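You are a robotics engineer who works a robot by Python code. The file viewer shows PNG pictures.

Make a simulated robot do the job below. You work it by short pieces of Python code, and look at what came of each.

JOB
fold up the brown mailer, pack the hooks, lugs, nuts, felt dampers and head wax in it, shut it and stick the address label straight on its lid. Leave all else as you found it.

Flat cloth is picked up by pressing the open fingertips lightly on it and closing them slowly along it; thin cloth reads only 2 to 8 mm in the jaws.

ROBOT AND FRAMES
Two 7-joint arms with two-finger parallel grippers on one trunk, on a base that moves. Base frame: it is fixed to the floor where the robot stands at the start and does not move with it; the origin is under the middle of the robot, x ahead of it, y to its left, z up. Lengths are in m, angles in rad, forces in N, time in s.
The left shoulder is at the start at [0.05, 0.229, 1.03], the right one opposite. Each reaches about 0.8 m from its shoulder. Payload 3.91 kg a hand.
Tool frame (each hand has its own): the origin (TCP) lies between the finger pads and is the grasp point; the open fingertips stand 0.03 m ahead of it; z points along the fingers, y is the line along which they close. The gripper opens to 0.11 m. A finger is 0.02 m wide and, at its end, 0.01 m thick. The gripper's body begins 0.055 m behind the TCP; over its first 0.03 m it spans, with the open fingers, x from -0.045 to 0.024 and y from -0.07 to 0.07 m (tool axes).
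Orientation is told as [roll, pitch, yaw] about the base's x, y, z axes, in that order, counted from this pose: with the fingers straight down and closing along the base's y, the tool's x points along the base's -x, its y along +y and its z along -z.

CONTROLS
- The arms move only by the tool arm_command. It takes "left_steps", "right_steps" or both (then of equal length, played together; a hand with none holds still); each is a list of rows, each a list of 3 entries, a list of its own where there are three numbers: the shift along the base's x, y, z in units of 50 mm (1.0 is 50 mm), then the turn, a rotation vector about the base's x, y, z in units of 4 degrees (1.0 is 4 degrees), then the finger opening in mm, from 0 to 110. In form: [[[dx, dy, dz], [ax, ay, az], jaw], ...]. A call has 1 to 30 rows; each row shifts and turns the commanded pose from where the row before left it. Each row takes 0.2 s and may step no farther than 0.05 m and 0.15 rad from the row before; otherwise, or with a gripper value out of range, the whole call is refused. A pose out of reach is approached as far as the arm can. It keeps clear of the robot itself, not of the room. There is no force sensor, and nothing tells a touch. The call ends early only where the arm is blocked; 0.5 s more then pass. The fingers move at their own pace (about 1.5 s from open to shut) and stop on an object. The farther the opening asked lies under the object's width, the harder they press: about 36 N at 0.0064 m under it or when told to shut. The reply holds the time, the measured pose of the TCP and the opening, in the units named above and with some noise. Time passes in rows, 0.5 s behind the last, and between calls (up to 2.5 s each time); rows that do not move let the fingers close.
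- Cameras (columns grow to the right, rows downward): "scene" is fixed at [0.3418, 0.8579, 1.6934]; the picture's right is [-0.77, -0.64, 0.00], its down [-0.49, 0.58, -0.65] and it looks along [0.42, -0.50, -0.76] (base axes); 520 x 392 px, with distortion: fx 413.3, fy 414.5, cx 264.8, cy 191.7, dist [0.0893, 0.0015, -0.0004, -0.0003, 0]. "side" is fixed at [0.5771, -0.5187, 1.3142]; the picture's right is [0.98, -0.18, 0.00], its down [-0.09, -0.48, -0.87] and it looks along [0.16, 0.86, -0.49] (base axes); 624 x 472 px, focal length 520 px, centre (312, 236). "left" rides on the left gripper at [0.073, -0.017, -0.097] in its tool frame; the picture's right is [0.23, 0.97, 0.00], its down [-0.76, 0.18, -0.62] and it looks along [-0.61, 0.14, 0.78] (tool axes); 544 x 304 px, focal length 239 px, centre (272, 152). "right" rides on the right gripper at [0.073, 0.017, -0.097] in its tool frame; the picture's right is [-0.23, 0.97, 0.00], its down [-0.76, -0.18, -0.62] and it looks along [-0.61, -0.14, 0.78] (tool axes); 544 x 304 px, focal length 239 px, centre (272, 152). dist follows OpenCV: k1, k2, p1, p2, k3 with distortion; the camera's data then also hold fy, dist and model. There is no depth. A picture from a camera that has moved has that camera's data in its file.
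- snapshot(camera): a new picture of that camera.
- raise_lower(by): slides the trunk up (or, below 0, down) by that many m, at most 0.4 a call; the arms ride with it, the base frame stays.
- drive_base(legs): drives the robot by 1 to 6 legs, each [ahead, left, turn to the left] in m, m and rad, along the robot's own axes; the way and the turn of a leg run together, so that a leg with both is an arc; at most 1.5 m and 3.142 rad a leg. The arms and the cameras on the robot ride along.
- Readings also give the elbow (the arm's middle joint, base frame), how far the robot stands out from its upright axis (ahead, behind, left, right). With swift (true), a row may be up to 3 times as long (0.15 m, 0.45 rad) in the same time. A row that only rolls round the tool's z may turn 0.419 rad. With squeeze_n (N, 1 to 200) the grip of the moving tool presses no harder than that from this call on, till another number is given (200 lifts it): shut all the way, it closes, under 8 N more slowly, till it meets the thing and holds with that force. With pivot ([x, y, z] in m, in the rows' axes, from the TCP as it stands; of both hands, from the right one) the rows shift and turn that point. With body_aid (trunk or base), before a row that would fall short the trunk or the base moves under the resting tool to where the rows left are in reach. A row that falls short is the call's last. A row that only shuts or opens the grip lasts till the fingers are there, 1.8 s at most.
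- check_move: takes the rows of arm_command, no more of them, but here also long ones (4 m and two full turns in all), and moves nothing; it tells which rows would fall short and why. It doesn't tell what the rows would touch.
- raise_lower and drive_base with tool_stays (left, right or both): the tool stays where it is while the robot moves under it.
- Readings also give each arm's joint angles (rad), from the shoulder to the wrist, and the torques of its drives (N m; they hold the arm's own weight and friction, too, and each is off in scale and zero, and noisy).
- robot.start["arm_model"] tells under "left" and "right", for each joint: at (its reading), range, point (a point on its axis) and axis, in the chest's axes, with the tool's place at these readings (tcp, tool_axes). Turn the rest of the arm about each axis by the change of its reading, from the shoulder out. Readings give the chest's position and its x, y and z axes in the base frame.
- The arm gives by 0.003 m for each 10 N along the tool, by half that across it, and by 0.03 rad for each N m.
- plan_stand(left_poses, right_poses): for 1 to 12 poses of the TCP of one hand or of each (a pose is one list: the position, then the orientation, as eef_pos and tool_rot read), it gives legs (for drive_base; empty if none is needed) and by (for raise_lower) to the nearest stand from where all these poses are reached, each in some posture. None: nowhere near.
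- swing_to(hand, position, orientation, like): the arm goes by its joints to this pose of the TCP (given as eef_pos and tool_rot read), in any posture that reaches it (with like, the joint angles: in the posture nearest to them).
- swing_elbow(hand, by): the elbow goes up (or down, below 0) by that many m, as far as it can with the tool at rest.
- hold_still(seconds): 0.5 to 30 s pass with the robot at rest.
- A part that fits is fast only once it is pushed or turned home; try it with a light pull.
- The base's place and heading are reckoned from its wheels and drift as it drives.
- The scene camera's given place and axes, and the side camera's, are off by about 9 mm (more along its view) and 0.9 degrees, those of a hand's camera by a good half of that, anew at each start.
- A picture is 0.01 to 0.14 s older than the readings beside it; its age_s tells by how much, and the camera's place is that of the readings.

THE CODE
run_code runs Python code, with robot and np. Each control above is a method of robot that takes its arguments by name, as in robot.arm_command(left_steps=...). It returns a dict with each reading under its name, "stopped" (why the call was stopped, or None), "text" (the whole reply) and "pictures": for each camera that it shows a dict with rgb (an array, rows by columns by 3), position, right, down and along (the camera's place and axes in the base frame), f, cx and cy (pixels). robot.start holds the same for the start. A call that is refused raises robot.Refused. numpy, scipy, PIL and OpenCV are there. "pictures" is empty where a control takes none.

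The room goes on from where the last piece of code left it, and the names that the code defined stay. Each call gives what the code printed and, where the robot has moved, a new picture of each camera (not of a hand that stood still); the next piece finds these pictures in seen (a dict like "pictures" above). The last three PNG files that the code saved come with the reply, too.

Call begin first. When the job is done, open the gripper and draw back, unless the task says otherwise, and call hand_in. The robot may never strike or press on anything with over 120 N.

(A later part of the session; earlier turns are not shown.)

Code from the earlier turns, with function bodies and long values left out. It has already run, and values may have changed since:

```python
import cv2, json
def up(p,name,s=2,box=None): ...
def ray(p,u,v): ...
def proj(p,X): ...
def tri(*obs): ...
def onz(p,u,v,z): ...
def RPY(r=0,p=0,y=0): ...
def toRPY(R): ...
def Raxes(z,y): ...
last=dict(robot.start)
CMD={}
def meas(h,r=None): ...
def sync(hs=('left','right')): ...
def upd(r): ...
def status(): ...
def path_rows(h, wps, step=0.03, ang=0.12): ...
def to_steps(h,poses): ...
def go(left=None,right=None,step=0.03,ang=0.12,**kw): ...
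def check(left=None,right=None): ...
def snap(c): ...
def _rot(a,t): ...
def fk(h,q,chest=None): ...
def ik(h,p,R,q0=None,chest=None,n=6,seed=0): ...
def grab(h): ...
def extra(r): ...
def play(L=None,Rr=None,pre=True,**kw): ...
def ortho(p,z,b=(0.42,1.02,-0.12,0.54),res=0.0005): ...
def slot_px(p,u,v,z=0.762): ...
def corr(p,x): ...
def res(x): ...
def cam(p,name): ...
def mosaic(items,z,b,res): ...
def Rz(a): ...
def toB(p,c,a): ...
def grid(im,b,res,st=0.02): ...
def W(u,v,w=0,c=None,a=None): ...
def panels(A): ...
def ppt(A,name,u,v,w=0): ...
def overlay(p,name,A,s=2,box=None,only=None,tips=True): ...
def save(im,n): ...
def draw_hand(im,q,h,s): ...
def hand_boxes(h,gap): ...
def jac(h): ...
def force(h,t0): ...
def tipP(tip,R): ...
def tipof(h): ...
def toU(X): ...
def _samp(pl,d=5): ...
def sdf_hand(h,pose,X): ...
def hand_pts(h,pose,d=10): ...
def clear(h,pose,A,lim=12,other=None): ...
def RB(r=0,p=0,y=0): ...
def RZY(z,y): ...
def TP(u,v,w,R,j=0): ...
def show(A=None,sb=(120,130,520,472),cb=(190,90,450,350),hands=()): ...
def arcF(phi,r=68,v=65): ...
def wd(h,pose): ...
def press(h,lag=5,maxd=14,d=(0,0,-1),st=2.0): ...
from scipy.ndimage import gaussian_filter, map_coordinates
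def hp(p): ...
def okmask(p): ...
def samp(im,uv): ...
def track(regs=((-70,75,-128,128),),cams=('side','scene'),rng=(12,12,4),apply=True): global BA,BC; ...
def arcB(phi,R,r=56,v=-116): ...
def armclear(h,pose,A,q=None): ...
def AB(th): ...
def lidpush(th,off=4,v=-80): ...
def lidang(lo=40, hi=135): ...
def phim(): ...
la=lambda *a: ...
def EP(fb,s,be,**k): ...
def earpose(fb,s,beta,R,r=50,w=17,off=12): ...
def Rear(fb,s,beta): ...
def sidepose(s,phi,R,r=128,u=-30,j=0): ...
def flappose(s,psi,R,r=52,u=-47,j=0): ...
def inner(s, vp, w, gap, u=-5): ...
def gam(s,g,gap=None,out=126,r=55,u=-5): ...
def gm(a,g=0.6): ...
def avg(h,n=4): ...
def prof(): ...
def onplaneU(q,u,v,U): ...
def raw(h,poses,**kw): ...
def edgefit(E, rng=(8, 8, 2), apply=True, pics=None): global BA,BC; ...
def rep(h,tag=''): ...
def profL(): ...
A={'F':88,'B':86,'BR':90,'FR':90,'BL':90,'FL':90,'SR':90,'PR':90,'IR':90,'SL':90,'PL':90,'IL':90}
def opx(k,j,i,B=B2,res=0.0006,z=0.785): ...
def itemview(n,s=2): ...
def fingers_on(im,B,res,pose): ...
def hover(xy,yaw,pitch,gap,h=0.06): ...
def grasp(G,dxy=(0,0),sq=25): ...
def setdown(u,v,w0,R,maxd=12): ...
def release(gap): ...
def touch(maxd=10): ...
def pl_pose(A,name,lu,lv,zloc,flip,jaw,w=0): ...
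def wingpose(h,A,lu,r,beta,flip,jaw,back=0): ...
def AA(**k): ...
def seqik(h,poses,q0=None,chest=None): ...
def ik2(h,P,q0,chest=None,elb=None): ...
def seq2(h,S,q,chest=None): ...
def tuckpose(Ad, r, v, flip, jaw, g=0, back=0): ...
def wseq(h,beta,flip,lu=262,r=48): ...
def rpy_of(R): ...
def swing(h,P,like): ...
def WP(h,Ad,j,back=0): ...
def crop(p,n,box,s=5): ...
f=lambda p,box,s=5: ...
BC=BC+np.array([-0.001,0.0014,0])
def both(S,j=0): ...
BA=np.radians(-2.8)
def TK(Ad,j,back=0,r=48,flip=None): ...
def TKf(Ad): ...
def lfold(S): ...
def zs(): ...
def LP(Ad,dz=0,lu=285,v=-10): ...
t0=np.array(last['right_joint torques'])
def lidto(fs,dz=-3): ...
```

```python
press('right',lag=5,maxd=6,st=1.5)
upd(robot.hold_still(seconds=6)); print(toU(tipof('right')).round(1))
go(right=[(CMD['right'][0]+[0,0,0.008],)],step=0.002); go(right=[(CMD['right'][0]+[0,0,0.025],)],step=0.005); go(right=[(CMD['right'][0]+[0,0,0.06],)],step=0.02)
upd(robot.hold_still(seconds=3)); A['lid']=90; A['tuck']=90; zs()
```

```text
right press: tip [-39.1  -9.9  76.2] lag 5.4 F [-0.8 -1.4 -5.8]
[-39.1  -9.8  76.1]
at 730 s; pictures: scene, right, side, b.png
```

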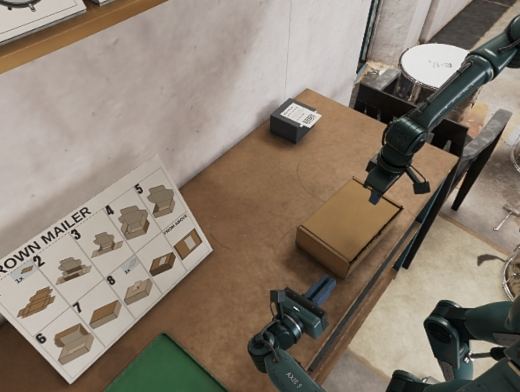

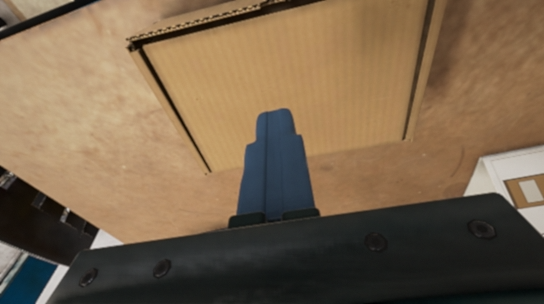

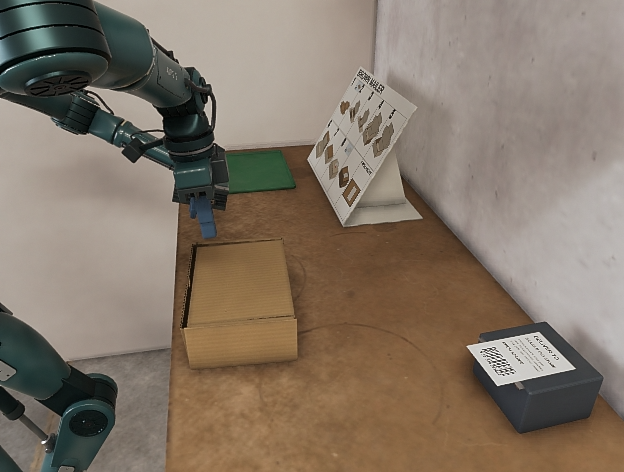

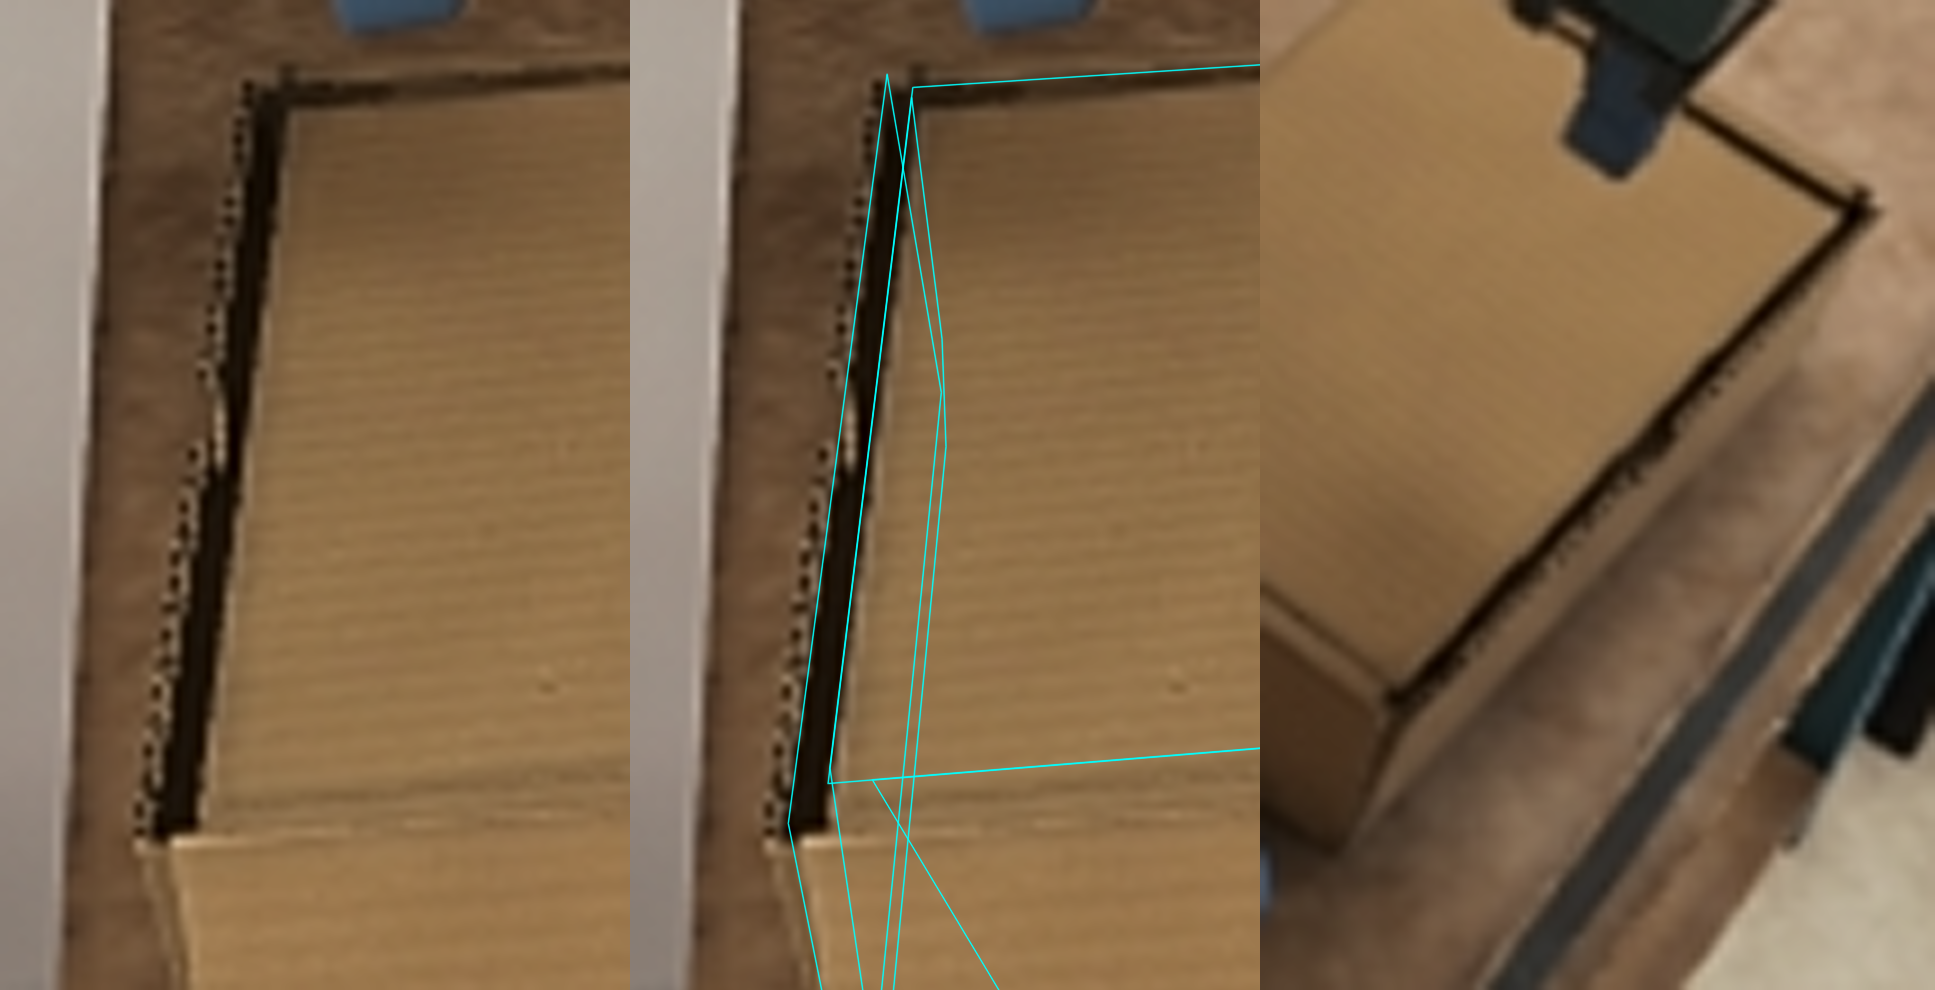

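```python
go(right=[TP(20,0,200,RB(0,20,0),110)],left=[(CMD['left'][0]+[0,0.03,0.10],)],step=0.03)
p=avg('right',3); q=cam(p,'right')
def boxortho(q,w,half=(110,150),res=0.25):
    us=np.arange(half[0],-half[0],-res); vs=np.arange(half[1],-half[1],-res); U,V=np.meshgrid(us,vs,indexing='ij')
    X=np.stack([U,V,np.full_like(U,w)],-1).reshape(-1,3)/1000@Rz(BA).T+BC
    uv=proj(q,X).reshape(U.shape+(2,)).astype(np.float32)-0.5
    im=cv2.remap(q['rgb'],uv[...,0],uv[...,1],cv2.INTER_CUBIC)
    for u in range(-100,101,20):
        for v in range(-140,141,20): cv2.circle(im,(int((half[1]-v)/res),int((half[0]-u)/res)),1,(0,0,255),-1)
        cv2.putText(im,str(u),(2,int((half[0]-u)/res)+4),0,.4,(255,255,0))
    for v in range(-140,141,20): cv2.putText(im,str(v),(int((half[1]-v)/res)-10,12),0,.4,(255,255,0))
    return im
save(boxortho(q,78.5),'a.png'); status()
```

```text
left pos [0.5233 0.4559 0.9603] rpy [ 90.2  75.  177.7] gap 0.0075 err mm [0.5 1.  0.7] q [ 0.61  1.13 -0.93  1.48 -0.28  1.36 -1.6 ] elb [0.2466, 0.7002, 1.0496]
right pos [0.6175 0.1938 0.9909] rpy [ 0.3 19.9 -2.5] gap 0.0984 err mm [ 1.1 -0.2  0.5] q [ 1.73  0.02 -1.89  0.88  2.16 -1.66  0.86] elb [0.468, -0.0148, 1.2042]
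t 731.0 base [0.1073, 0.1981, 0.006] chest [0.1074, 0.1993, 1.1616]
at 731 s; pictures: scene, right, left, side, a.png
```

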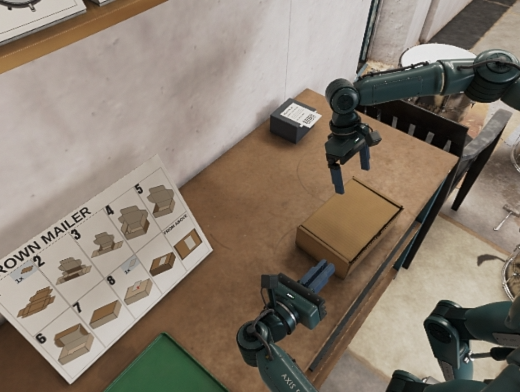

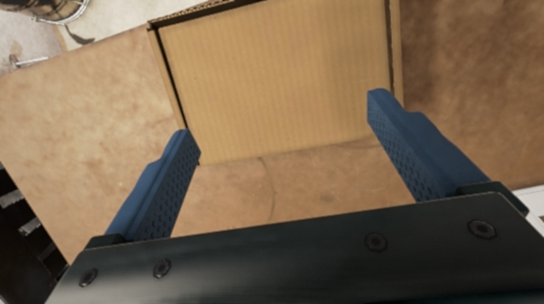

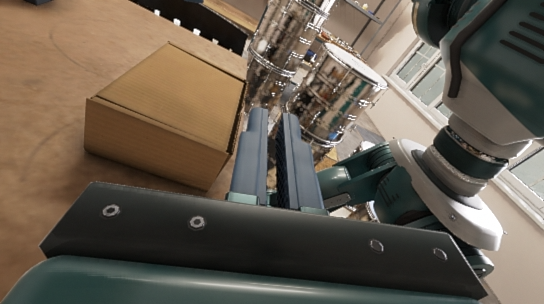

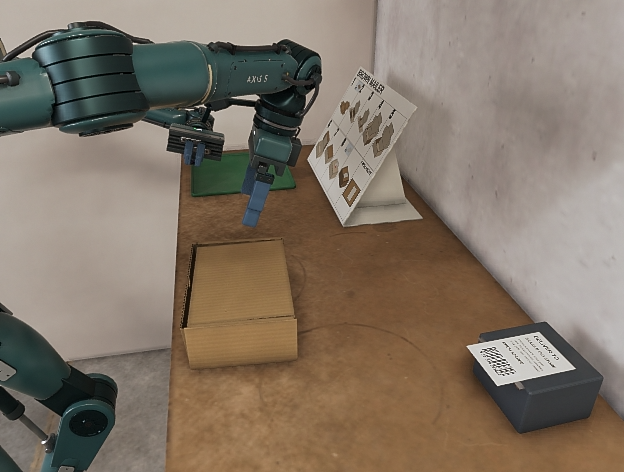

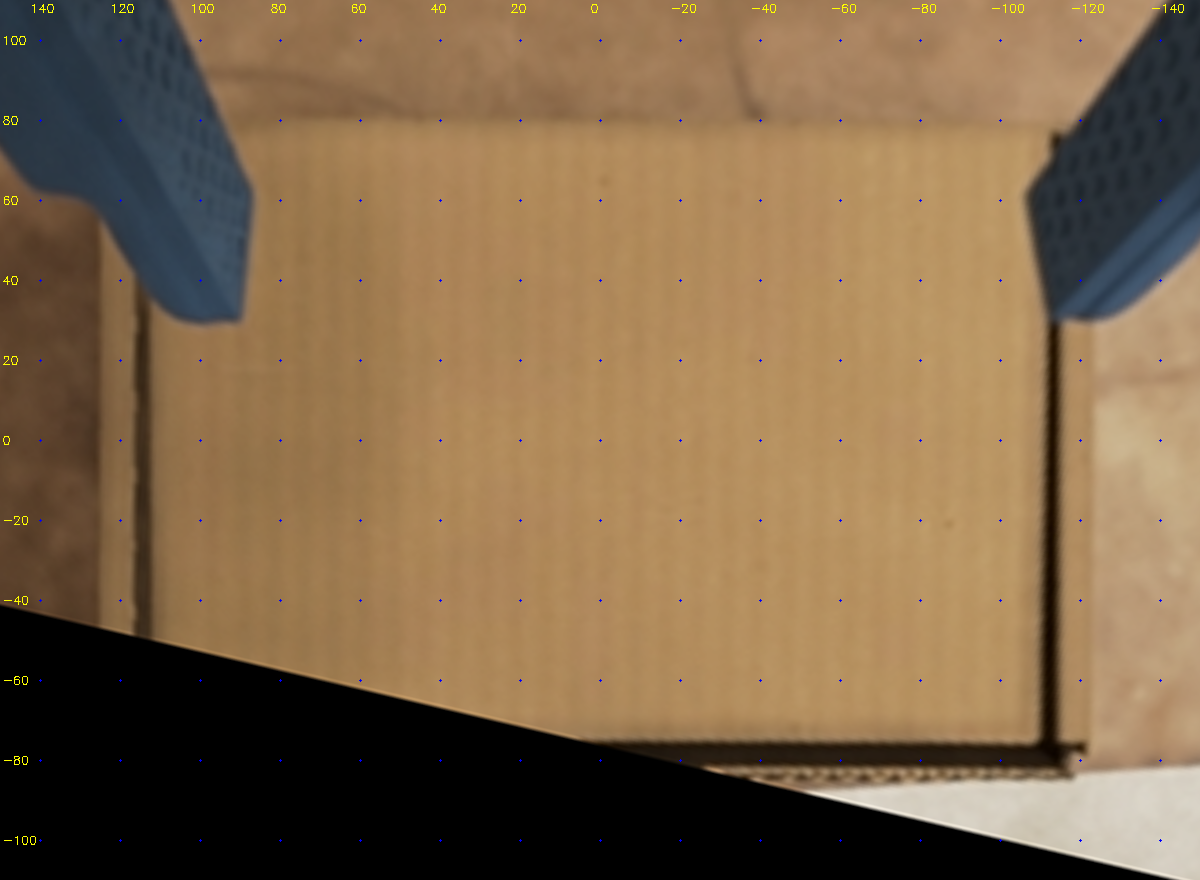

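```python
BA=BA+np.radians(-0.45); BC=W(1.0,1.3,0)
Rv=RPY(0,35,175)
go(right=[(np.array([0.62,0.05,1.03]),RPY(0,10,60)),(np.array([0.68,-0.05,1.02]),RPY(0,15,130)),(tipP([0.87,-0.06,0.94],Rv),Rv)],step=0.03)
status(); V1=avg('right',3); save(cv2.resize(V1['rgb'],None,fx=3,fy=3,interpolation=cv2.INTER_CUBIC),'a.png')
```

```text
left pos [0.5232 0.4559 0.9599] rpy [ 90.5  75.1 177.8] gap 0.0075 err mm [0.4 1.  0.3] q [ 0.61  1.14 -0.93  1.48 -0.28  1.36 -1.6 ] elb [0.2499, 0.7016, 1.0472]
right pos [ 0.8538 -0.0579  0.9654] rpy [  0.6  34.8 175.3] gap 0.1096 err mm [0.9 0.6 0.8] q [ 1.58  0.35 -1.82  0.67  1.48 -0.88 -2.63] elb [0.4555, -0.1184, 1.1558]
t 737.4 base [0.1073, 0.1981, 0.006] chest [0.1071, 0.1988, 1.1584]
at 737 s; pictures: scene, right, side, a.png
```

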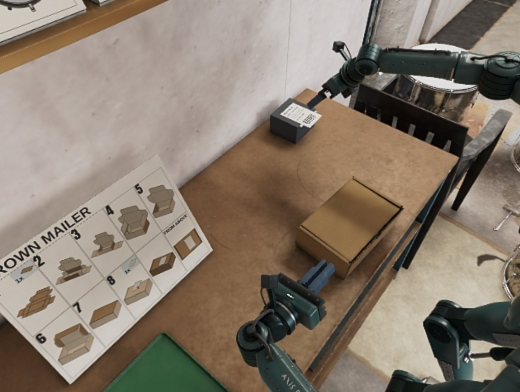

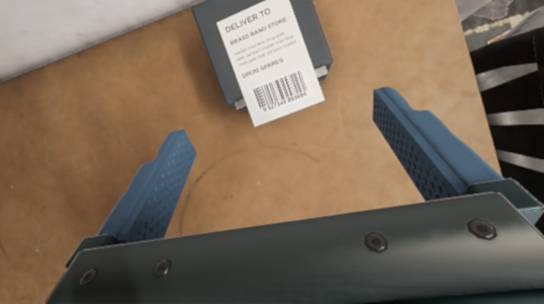

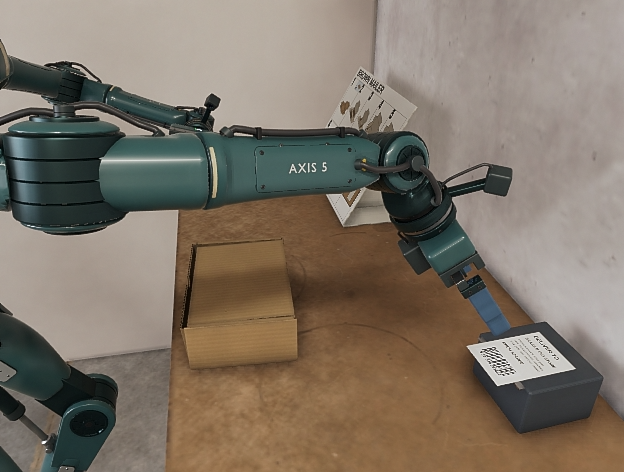

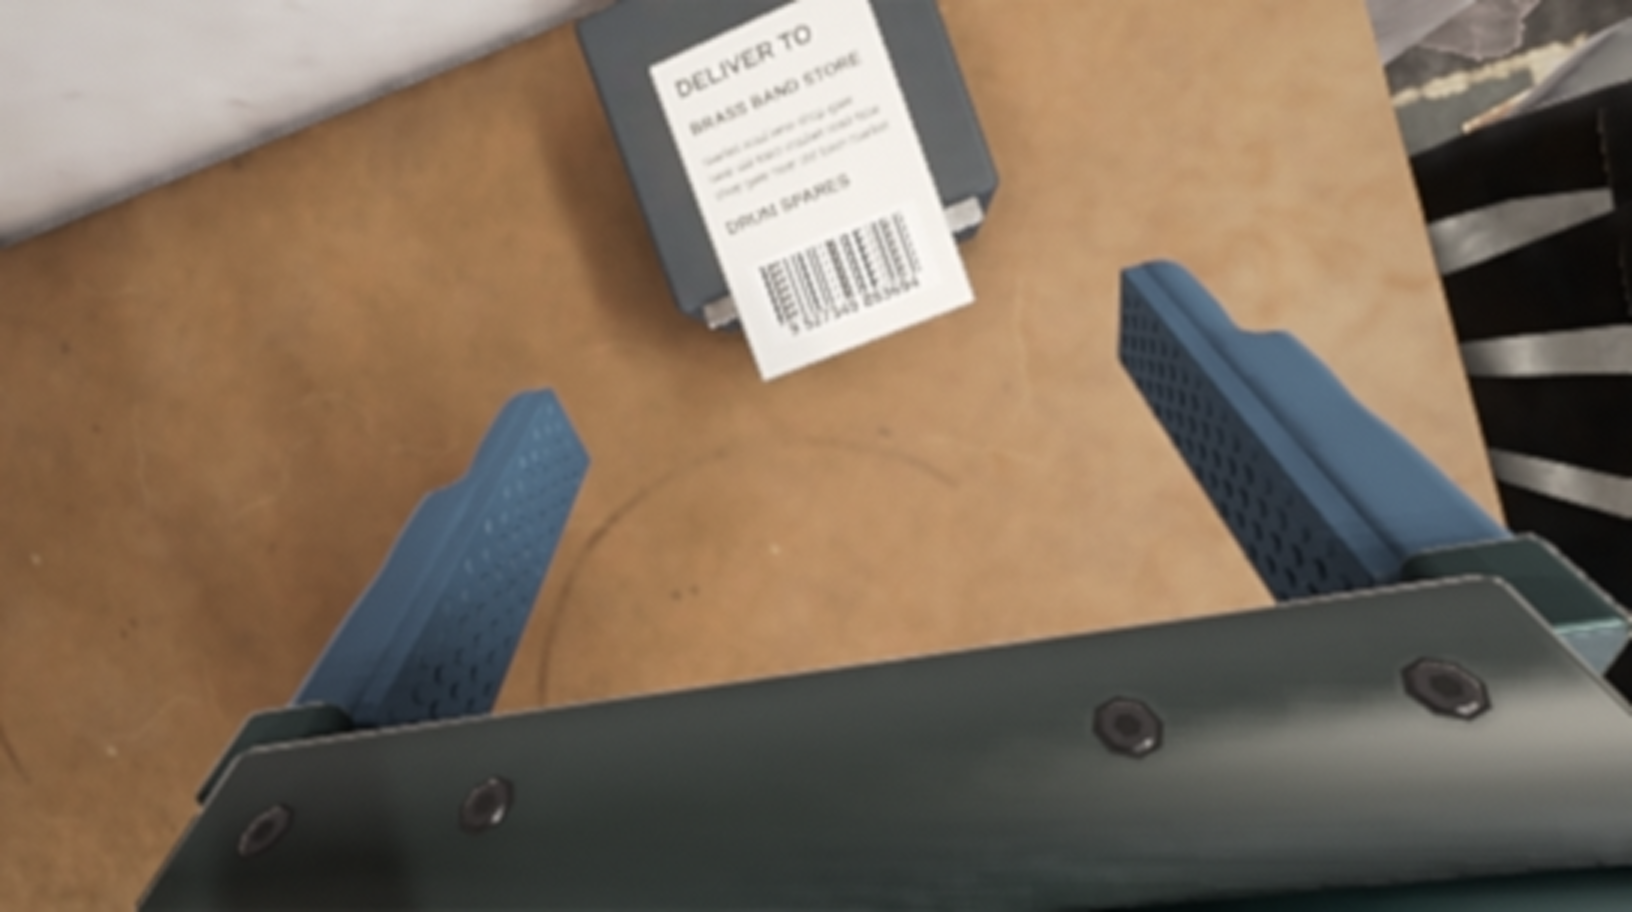

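```python
Rv=RPY(0,52,178); go(right=[(tipP([0.89,-0.06,0.915],Rv),Rv)],step=0.03); upd(robot.hold_still(seconds=0.5)); V2=avg('right',3)
Rv=RPY(0,75,178); go(right=[(tipP([0.84,-0.06,0.87],Rv),Rv)],step=0.03); upd(robot.hold_still(seconds=0.5)); V3=avg('right',3)
V4=avg('side',4); V5=avg('scene',4)
z=lambda p,b,s: cv2.resize(p['rgb'][b[1]:b[3],b[0]:b[2]],None,fx=s,fy=s,interpolation=cv2.INTER_CUBIC)
save(np.hstack([z(V2,(170,0,370,200),4),z(V3,(170,0,370,200),4)]),'a.png'); save(z(V4,(455,310,615,440),7),'b.png'); status()
```

```text
left pos [0.5232 0.4558 0.9599] rpy [ 90.6  75.1 178. ] gap 0.0075 err mm [0.4 0.9 0.3] q [ 0.6   1.12 -0.93  1.47 -0.28  1.36 -1.61] elb [0.2522, 0.7016, 1.0533]
right pos [ 0.813  -0.0604  0.8799] rpy [  0.6  74.9 178.2] gap 0.1096 err mm [ 2.  -1.4  2.1] q [ 1.14  0.62 -1.65  1.18 -0.35 -0.64 -1.2 ] elb [0.398, -0.1941, 1.0584]
t 740.7 base [0.1073, 0.1981, 0.006] chest [0.1078, 0.1987, 1.1683]
at 741 s; pictures: scene, right, side, a.png, b.png
```

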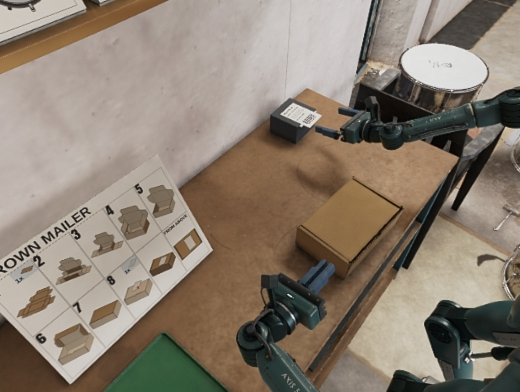

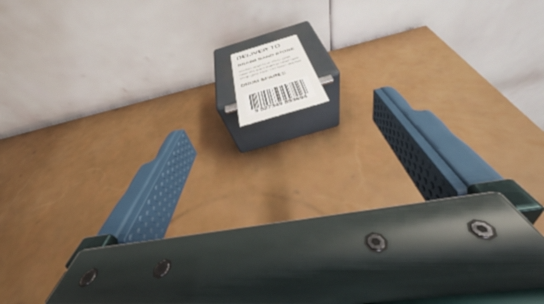

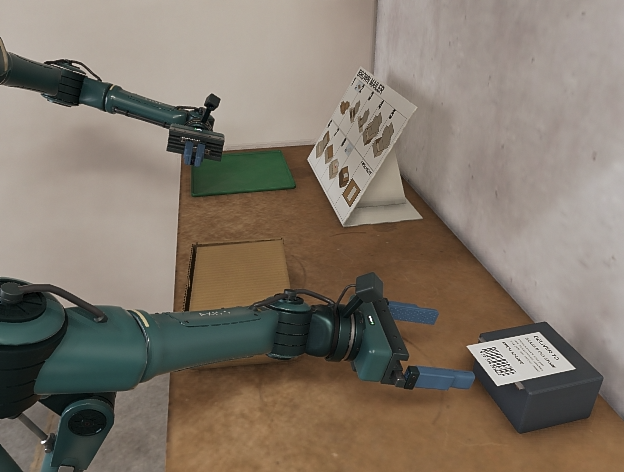

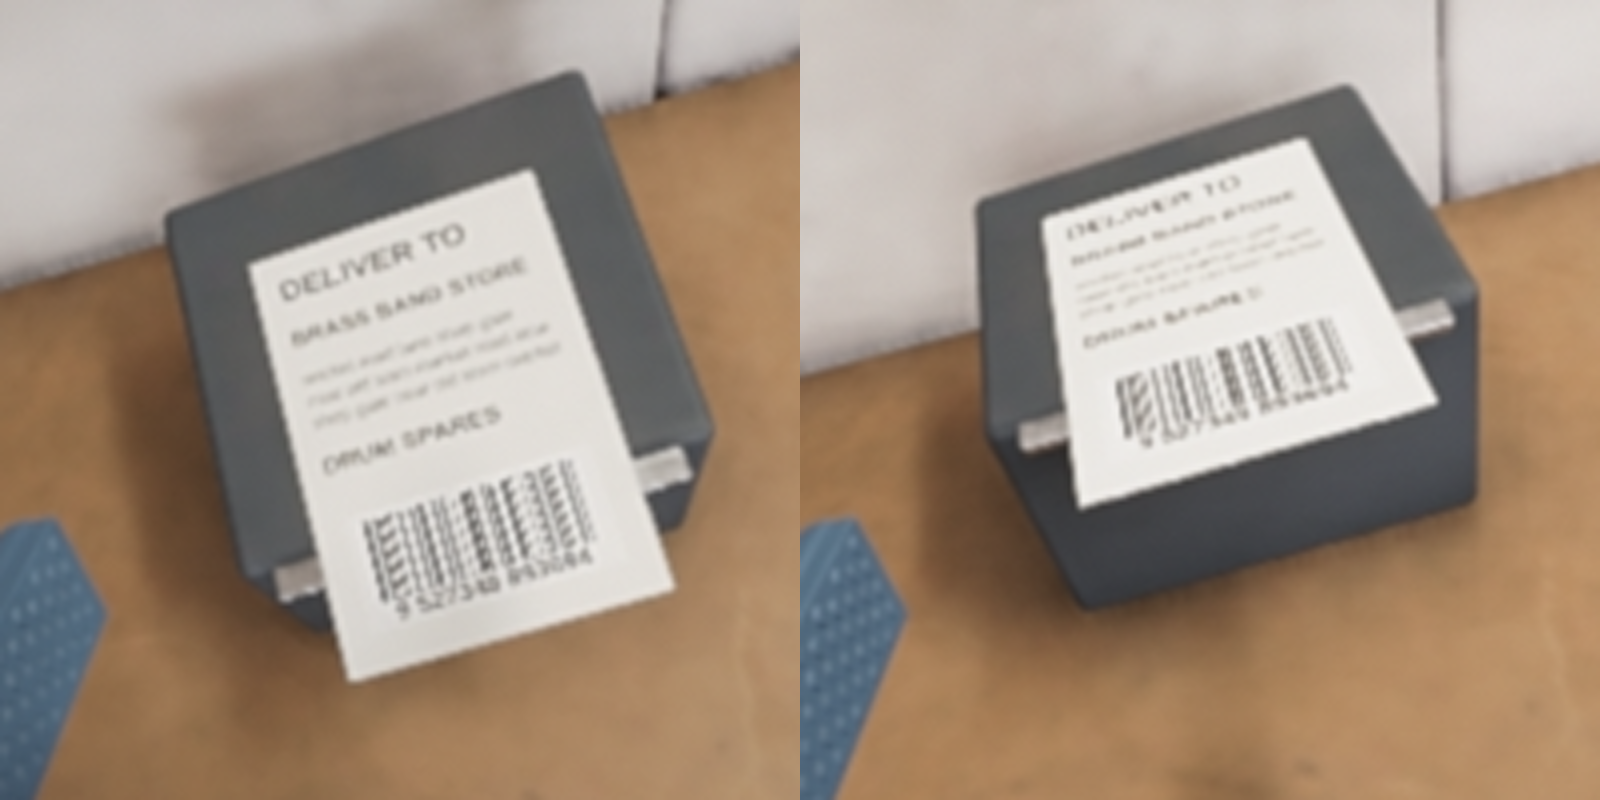

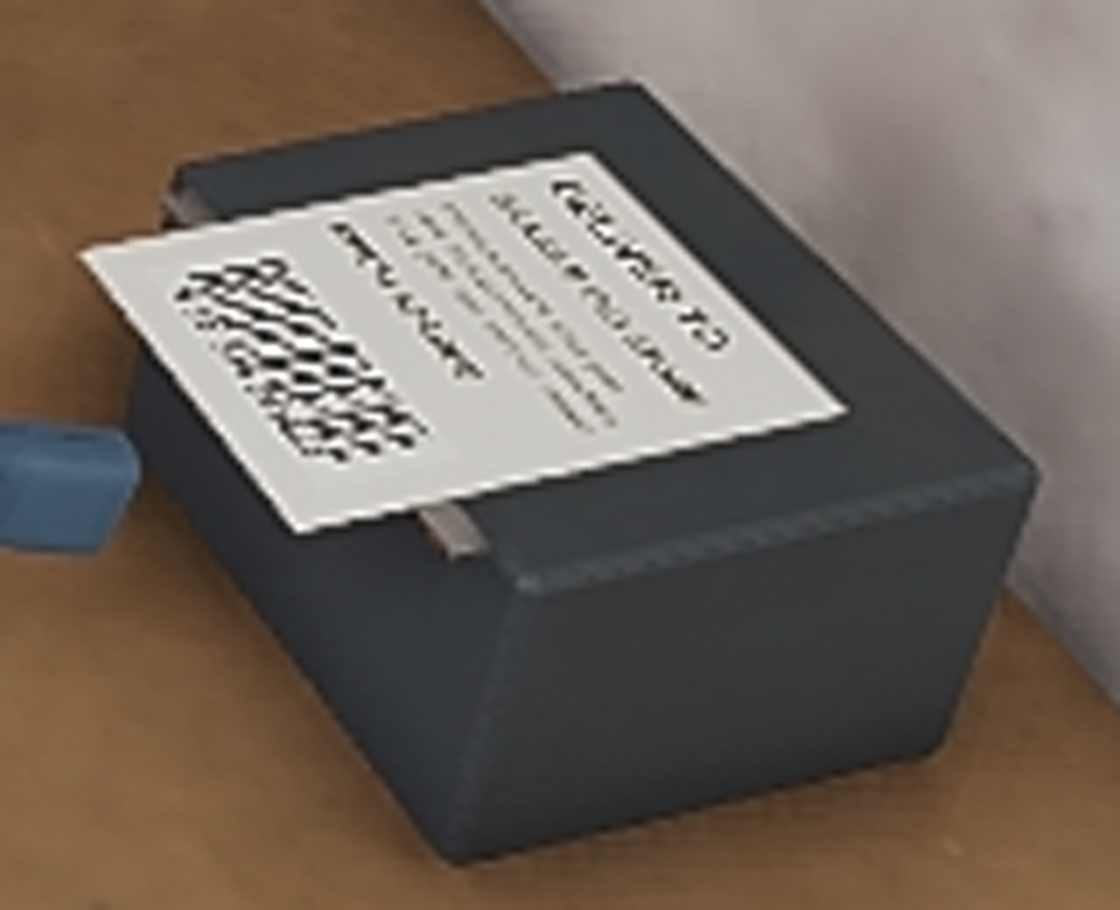

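```python
def quad(p,seed,thr=165,s=4):
    im=cv2.resize(p['rgb'],None,fx=s,fy=s,interpolation=cv2.INTER_CUBIC).astype(np.float32)
    g=im.min(2); seed=np.array(seed,float)*s; out=[]; L=[]
    for i in range(4):
        a,b=seed[i],seed[(i+1)%4]; d=(b-a)/np.linalg.norm(b-a); n=np.array([-d[1],d[0]])
        if (seed.mean(0)-a)@n>0: n=-n
        pts=[]
        for t in np.linspace(.08,.92,40):
            c=a+(b-a)*t; ts=np.arange(-2.5*s,2.5*s,.5); xy=c+ts[:,None]*n
            pr=cv2.remap(g,(xy[:,0]-.5).astype(np.float32)[None],(xy[:,1]-.5).astype(np.float32)[None],cv2.INTER_LINEAR)[0]
            dd=np.gradient(gaussian_filter(pr,2)); k=dd.argmin()
            if dd[k]<-1.0: pts.append(xy[k])
        vx,vy,x0,y0=cv2.fitLine(np.array(pts,np.float32),cv2.DIST_HUBER,0.5,.01,.01).ravel(); L.append(np.cross([x0,y0,1],[x0+vx,y0+vy,1]))
    for i in range(4):
        x=np.cross(L[i-1],L[i]); out.append(x[:2]/x[2]/s)
    return np.array(out)
# corner order: near-left, near-right, far-right, far-left
c2=quad(V2,np.array([(350,683),(675,588),(532,169),(248,265)])/4+[170,0])
c3=quad(V3,np.array([(280,510),(639,402),(506,139),(240,217)])/4+[170,0])
c4=quad(V4,np.array([(78,252),(297,533),(850,410),(588,153)])/7+[455,310])
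c1=quad(V1,np.array([(765,381),(975,300),(860,-18),(648,67)])/3)
Q=[cam(V1,'right'),cam(V2,'right'),cam(V3,'right'),cam(V4,'side')]
LB=[]
for i in range(4):
    obs=[(q,*c[i]) for q,c in zip(Q,(c1,c2,c3,c4))]
    X,r=tri(*obs[(1 if i>1 else 0):3]); X2,r2=tri(*obs[(1 if i>1 else 0):]); LB.append(X2); print(X.round(4),np.round(np.array(r)*1000,1),X2.round(4),np.round(np.array(r2)*1000,1))
LB=np.array(LB); print([round(float(np.linalg.norm(LB[i]-LB[i-1]))*1000,1) for i in range(4)])
d=(LB[2]+LB[3]-LB[0]-LB[1])/2; e=(LB[0]+LB[3]-LB[1]-LB[2])/2; print('dir',np.degrees(np.arctan2(d[1],d[0])),np.degrees(np.arctan2(e[1],e[0]))-90,'slope',d[2],e[2])
for n,a,b in (('bar L',(278,600),(222,452)),('bar R',(692,476),(654,324)),('bot L',(315,632),(287,609)),('bot R',(683,525),(675,500))):
    print(n,tri((Q[1],a[0]/4+170,a[1]/4),(Q[2],b[0]/4+170,b[1]/4))[0].round(4))
```

```text
[ 0.8835 -0.0279  0.8361] [0.6 0.4 0.2] [ 0.8833 -0.0278  0.836 ] [0.8 0.3 0.3 0.8]
[ 0.8895 -0.1045  0.8362] [0.8 0.8 0.1] [ 0.8892 -0.1045  0.836 ] [1.  0.7 0.4 0.8]
[ 1.0016 -0.095   0.8383] [0.2 0.2] [ 1.0032 -0.0953  0.8369] [0.5 0.6 0.4]
[ 0.9959 -0.0192  0.8383] [0.1 0.1] [ 0.9969 -0.0191  0.8372] [0.3 0.5 0.5]
[113.9, 76.9, 114.4, 76.5]
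dir 4.505356633202911 4.593688012041184 slope 0.001004487014173494 0.00018103703836830354
bar L [ 0.907  -0.0137  0.8346]
bar R [ 0.9147 -0.1137  0.8347]
bot L [ 0.9155 -0.0053  0.7642]
bot R [ 0.9241 -0.1211  0.7644]
at 741 s; pictures: none, as the robot has not moved
```

```python
Rc=RPY(0,-22,0)
go(left=[(np.array([0.56,0.50,0.98]),RPY(0,-5,80),110),(np.array([0.66,0.52,0.96]),RPY(0,-15,20),110),(tipP([0.765,0.53,0.87],Rc),Rc,110)],step=0.03)
upd(robot.hold_still(seconds=0.5)); VC=avg('left',4); save(cv2.resize(VC['rgb'][::-1,::-1],None,fx=3,fy=3,interpolation=cv2.INTER_CUBIC),'a.png'); status()
```

```text
left pos [0.7549 0.5293 0.8985] rpy [  0.1 -21.8   0.1] gap 0.11 err mm [ 1.1 -0.7  0.7] q [ 1.26  0.7  -1.31  1.08 -1.95  1.16 -2.75] elb [0.395, 0.6134, 1.0946]
right pos [ 0.8131 -0.0603  0.8799] rpy [  0.6  74.9 178.2] gap 0.1096 err mm [ 2.1 -1.3  2.1] q [ 1.14  0.62 -1.65  1.18 -0.35 -0.64 -1.21] elb [0.398, -0.1941, 1.0584]
t 747.5 base [0.1073, 0.1981, 0.006] chest [0.1078, 0.1987, 1.1683]
at 748 s; pictures: scene, left, side, a.png
```

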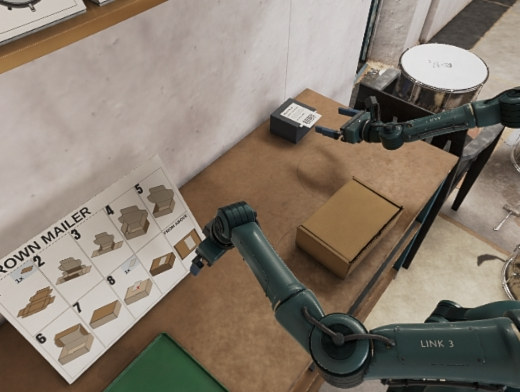

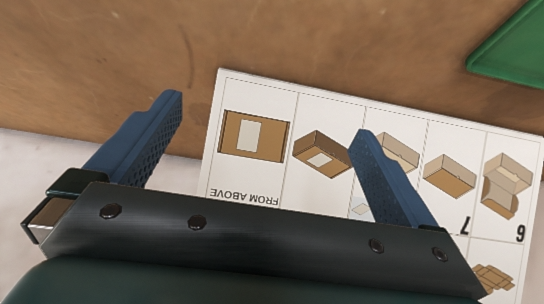

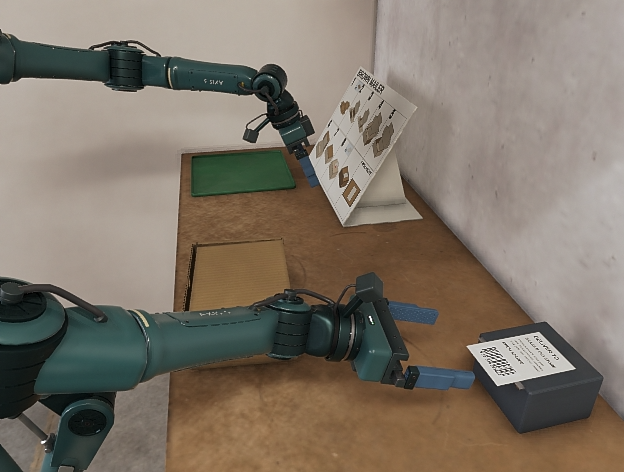

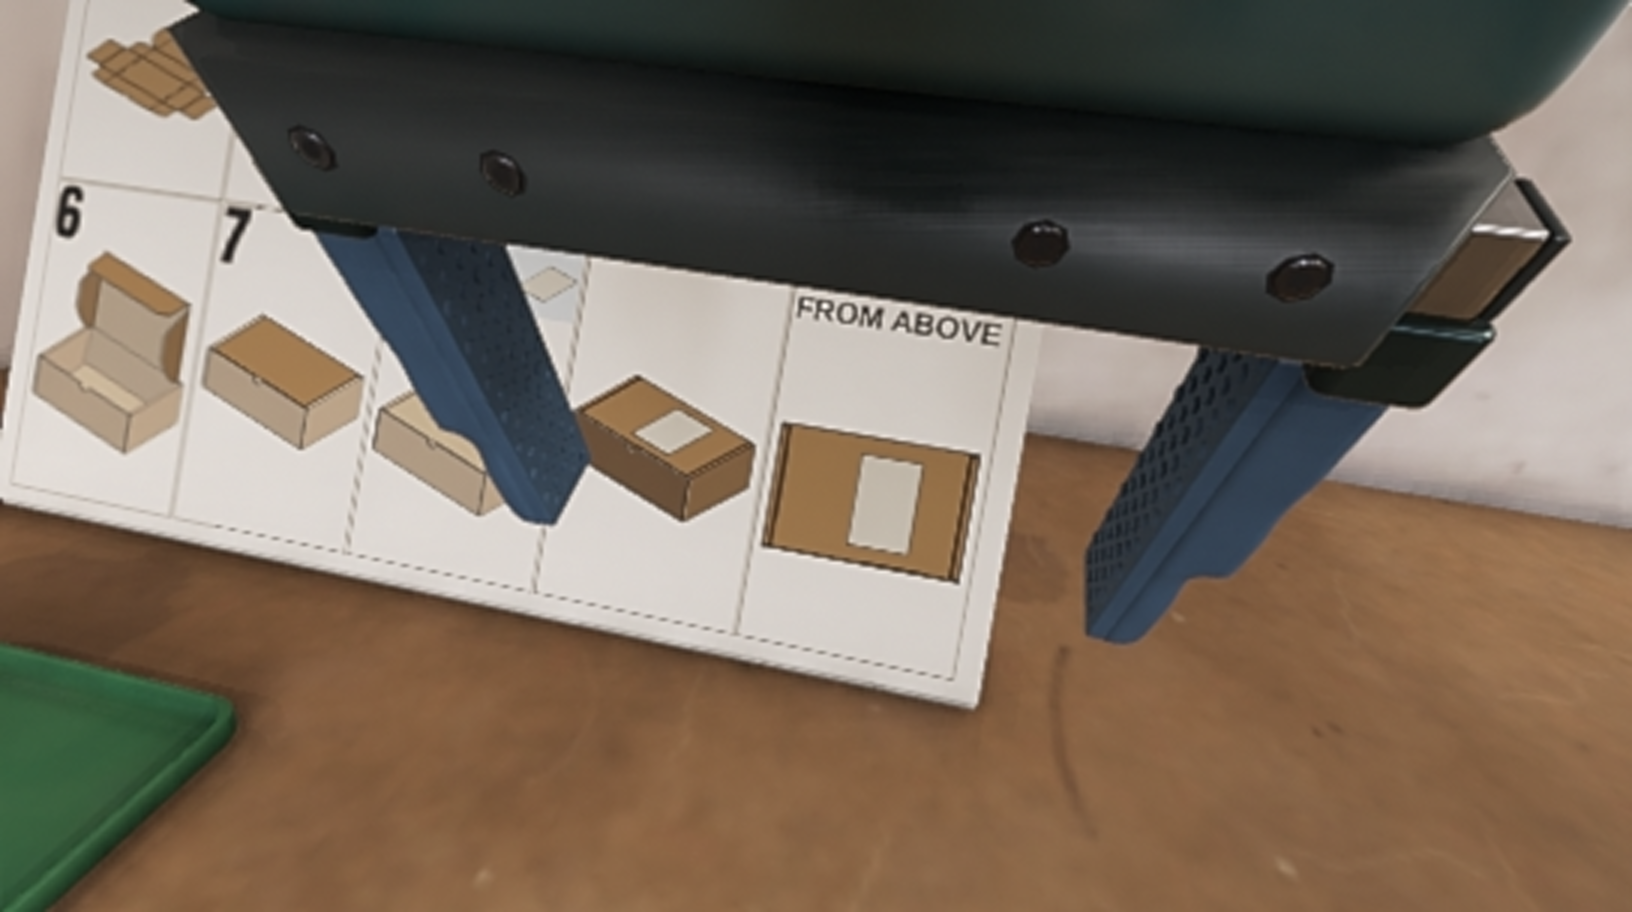

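```python
src=np.float32([(783,423),(980,455),(959,583),(762,545)]); dst=np.float32([(125.5,80),(-125.5,80),(-125.5,-80.5),(125.5,-80.5)])
H=cv2.getPerspectiveTransform(src,dst); L=cv2.perspectiveTransform(np.float32([[(862,454),(922,464),(909,556),(848,545)]]),H)[0]; print(L.round(1),L.mean(0))
go(left=[(np.array([0.66,0.48,0.97]),RPY(0,-10,30),0)],step=0.03)
LD=np.radians(4.55); ld=np.array([np.cos(LD),np.sin(LD),0]); LN=(LB[0]+LB[1])/2; LN[2]=0.8361
def RL(yaw,tilt,s=1):
    z=np.array([np.cos(yaw)*np.cos(np.radians(tilt)),np.sin(yaw)*np.cos(np.radians(tilt)),-np.sin(np.radians(tilt))]); return Raxes(z,(0,0,s))
for s in (1,-1):
    Rg=RL(LD,0,s); Rq=RL(BA,12,s)
    S=[(tipP(LN-0.04*ld,Rg),Rg,20),(tipP(LN+0.017*ld,Rg),Rg,20),(tipP(LN-0.10*ld+[0,0,.06],Rg),Rg,20),(tipP([0.62,0.05,0.93],Rq),Rq,0),TP(-38,-22,125,Rq,0),TP(-38,-22,92,Rq,0),TP(-80,-22,95,Rq,0)]
    print(s,[wd('right',P) for P in S]); seq2('right',S,np.array(last['right_joint angles']))
    check(right=S)
```

```text
[[ 18.2  57.1]
 [-57.7  57.1]
 [-60.5 -59.2]
 [ 16.5 -59.9]] [-20.8832  -1.2259]
1 [0.577, 0.624, 0.495, 0.326, 0.366, 0.388, 0.37]
   0.0000 [ 0.95  0.5  -1.56  0.8  -1.29 -0.64 -1.99] elb [ 0.39 -0.16  1.  ]
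   0.0111 [ 1.01  0.15 -1.56  0.13 -1.75 -0.54 -1.42] elb [ 0.42 -0.06  1.  ]
   0.0000 [ 0.95  0.81 -1.51  1.39 -0.97 -0.72 -2.41] elb [ 0.35 -0.24  1.04]
   0.0000 [ 0.98  0.76 -1.65  2.15 -0.43 -1.48 -3.  ] elb [ 0.36 -0.23  1.03]
   0.0000 [ 0.87  0.31 -1.79  1.99 -0.55 -1.83 -3.  ] elb [ 0.39 -0.1   0.97]
   0.0000 [ 0.75  0.32 -1.75  1.9  -0.65 -1.74 -3.  ] elb [ 0.36 -0.11  0.95]
   0.0000 [ 0.73  0.29 -1.83  1.97 -0.69 -1.87 -3.  ] elb [ 0.36 -0.1   0.94]
right hand would fall short: row 2 (row 2: the arm is stretched; short by 0.015 m and 0.0 rad; another posture of the arm reaches the last pose; with body_aid the robot looks for a place from which the rows are in reach)
-1 [0.577, 0.624, 0.495, 0.326, 0.366, 0.388, 0.37]
   0.0000 [ 0.94  0.5  -1.53  0.8  -1.31 -0.63  1.15] elb [ 0.39 -0.16  1.  ]
   0.0111 [ 1.01  0.15 -1.54  0.13 -1.76 -0.54  1.72] elb [ 0.42 -0.06  1.  ]
   0.0000 [ 0.95  0.81 -1.51  1.39 -0.97 -0.72  0.73] elb [ 0.35 -0.24  1.04]
   0.0000 [ 0.85  0.76 -1.51  2.15 -0.47 -1.44  0.06] elb [ 0.34 -0.23  1.01]
   0.0000 [ 0.59  0.33 -1.53  1.99 -0.76 -1.66 -0.08] elb [ 0.33 -0.11  0.92]
   0.0000 [ 0.52  0.33 -1.51  1.9  -0.82 -1.59 -0.03] elb [ 0.31 -0.11  0.91]
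   0.0000 [ 0.41  0.32 -1.51  1.97 -0.94 -1.63 -0.08] elb [ 0.28 -0.11  0.89]
right hand would fall short: row 2 (row 2: the arm is stretched; short by 0.015 m and 0.0 rad; another posture of the arm reaches the last pose; with body_aid the robot looks for a place from which the rows are in reach)
at 749 s; pictures: scene, left, side
```

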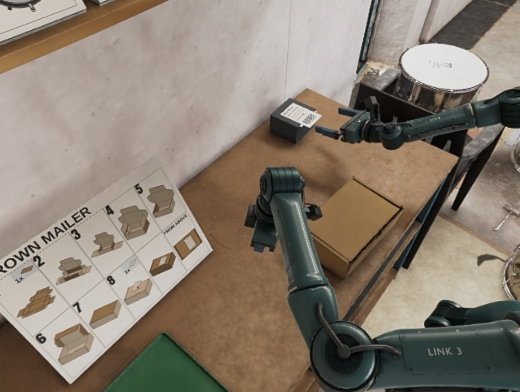

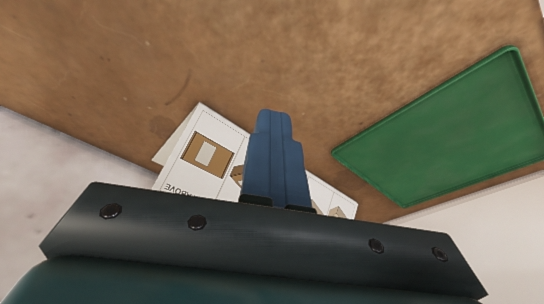

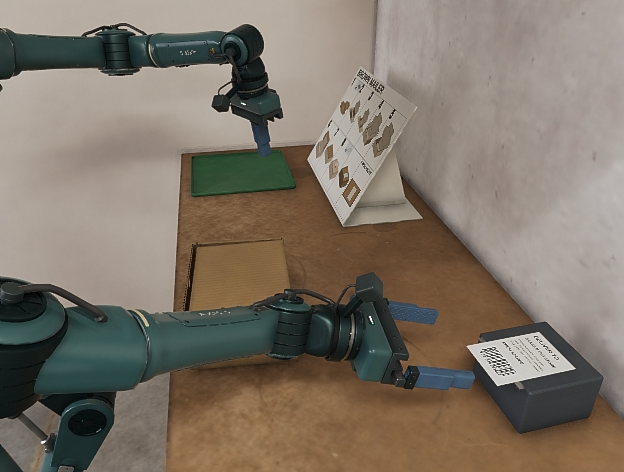

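```python
Rg=RL(LD,0,-1)
go(right=[(tipP(LN-0.07*ld+[0,0,0.04],Rg),Rg,24)],step=0.03)
r=upd(robot.raise_lower(by=-0.10,tool_stays='both')); print(r['stopped'],extra(r)); sync()
go(right=[(tipP(LN-0.05*ld,Rg),Rg,24),(tipP(LN-0.012*ld,Rg),Rg,24)],step=0.015); upd(robot.hold_still(seconds=0.5))
status(); print(tipof('right')-LN); check(right=[(tipP(LN+0.018*ld,Rg),Rg,24)])
def lz():
    a=cv2.resize(avg('right',3)['rgb'][0:230,140:400],None,fx=4,fy=4,interpolation=cv2.INTER_CUBIC)
    b=cv2.resize(avg('side',2)['rgb'][300:415,430:560],None,fx=7,fy=8,interpolation=cv2.INTER_CUBIC)
    save(np.hstack([a,b]),'a.png')
lz()
```

```text
None []
left pos [0.6593 0.4786 0.9694] rpy [  0.  -10.1  30. ] gap 0.0 err mm [-0.1  0.  -0.4] q [ 1.56  0.76 -1.26  1.45 -1.79  1.8  -1.98] elb [0.3942, 0.6297, 1.0724]
right pos [ 0.8448 -0.0697  0.8363] rpy [-90.2  -0.1  94.5] gap 0.0238 err mm [ 0.4 -0.2  0.2] q [ 0.78  0.48 -0.78  1.03 -1.15 -0.25  0.42] elb [0.3657, -0.1597, 0.8778]
t 756.8 base [0.1073, 0.1981, 0.006] chest [0.1091, 0.199, 1.0681]
[-0.0116 -0.0012  0.0003]
every row is in reach
at 757 s; pictures: scene, right, side, a.png
```

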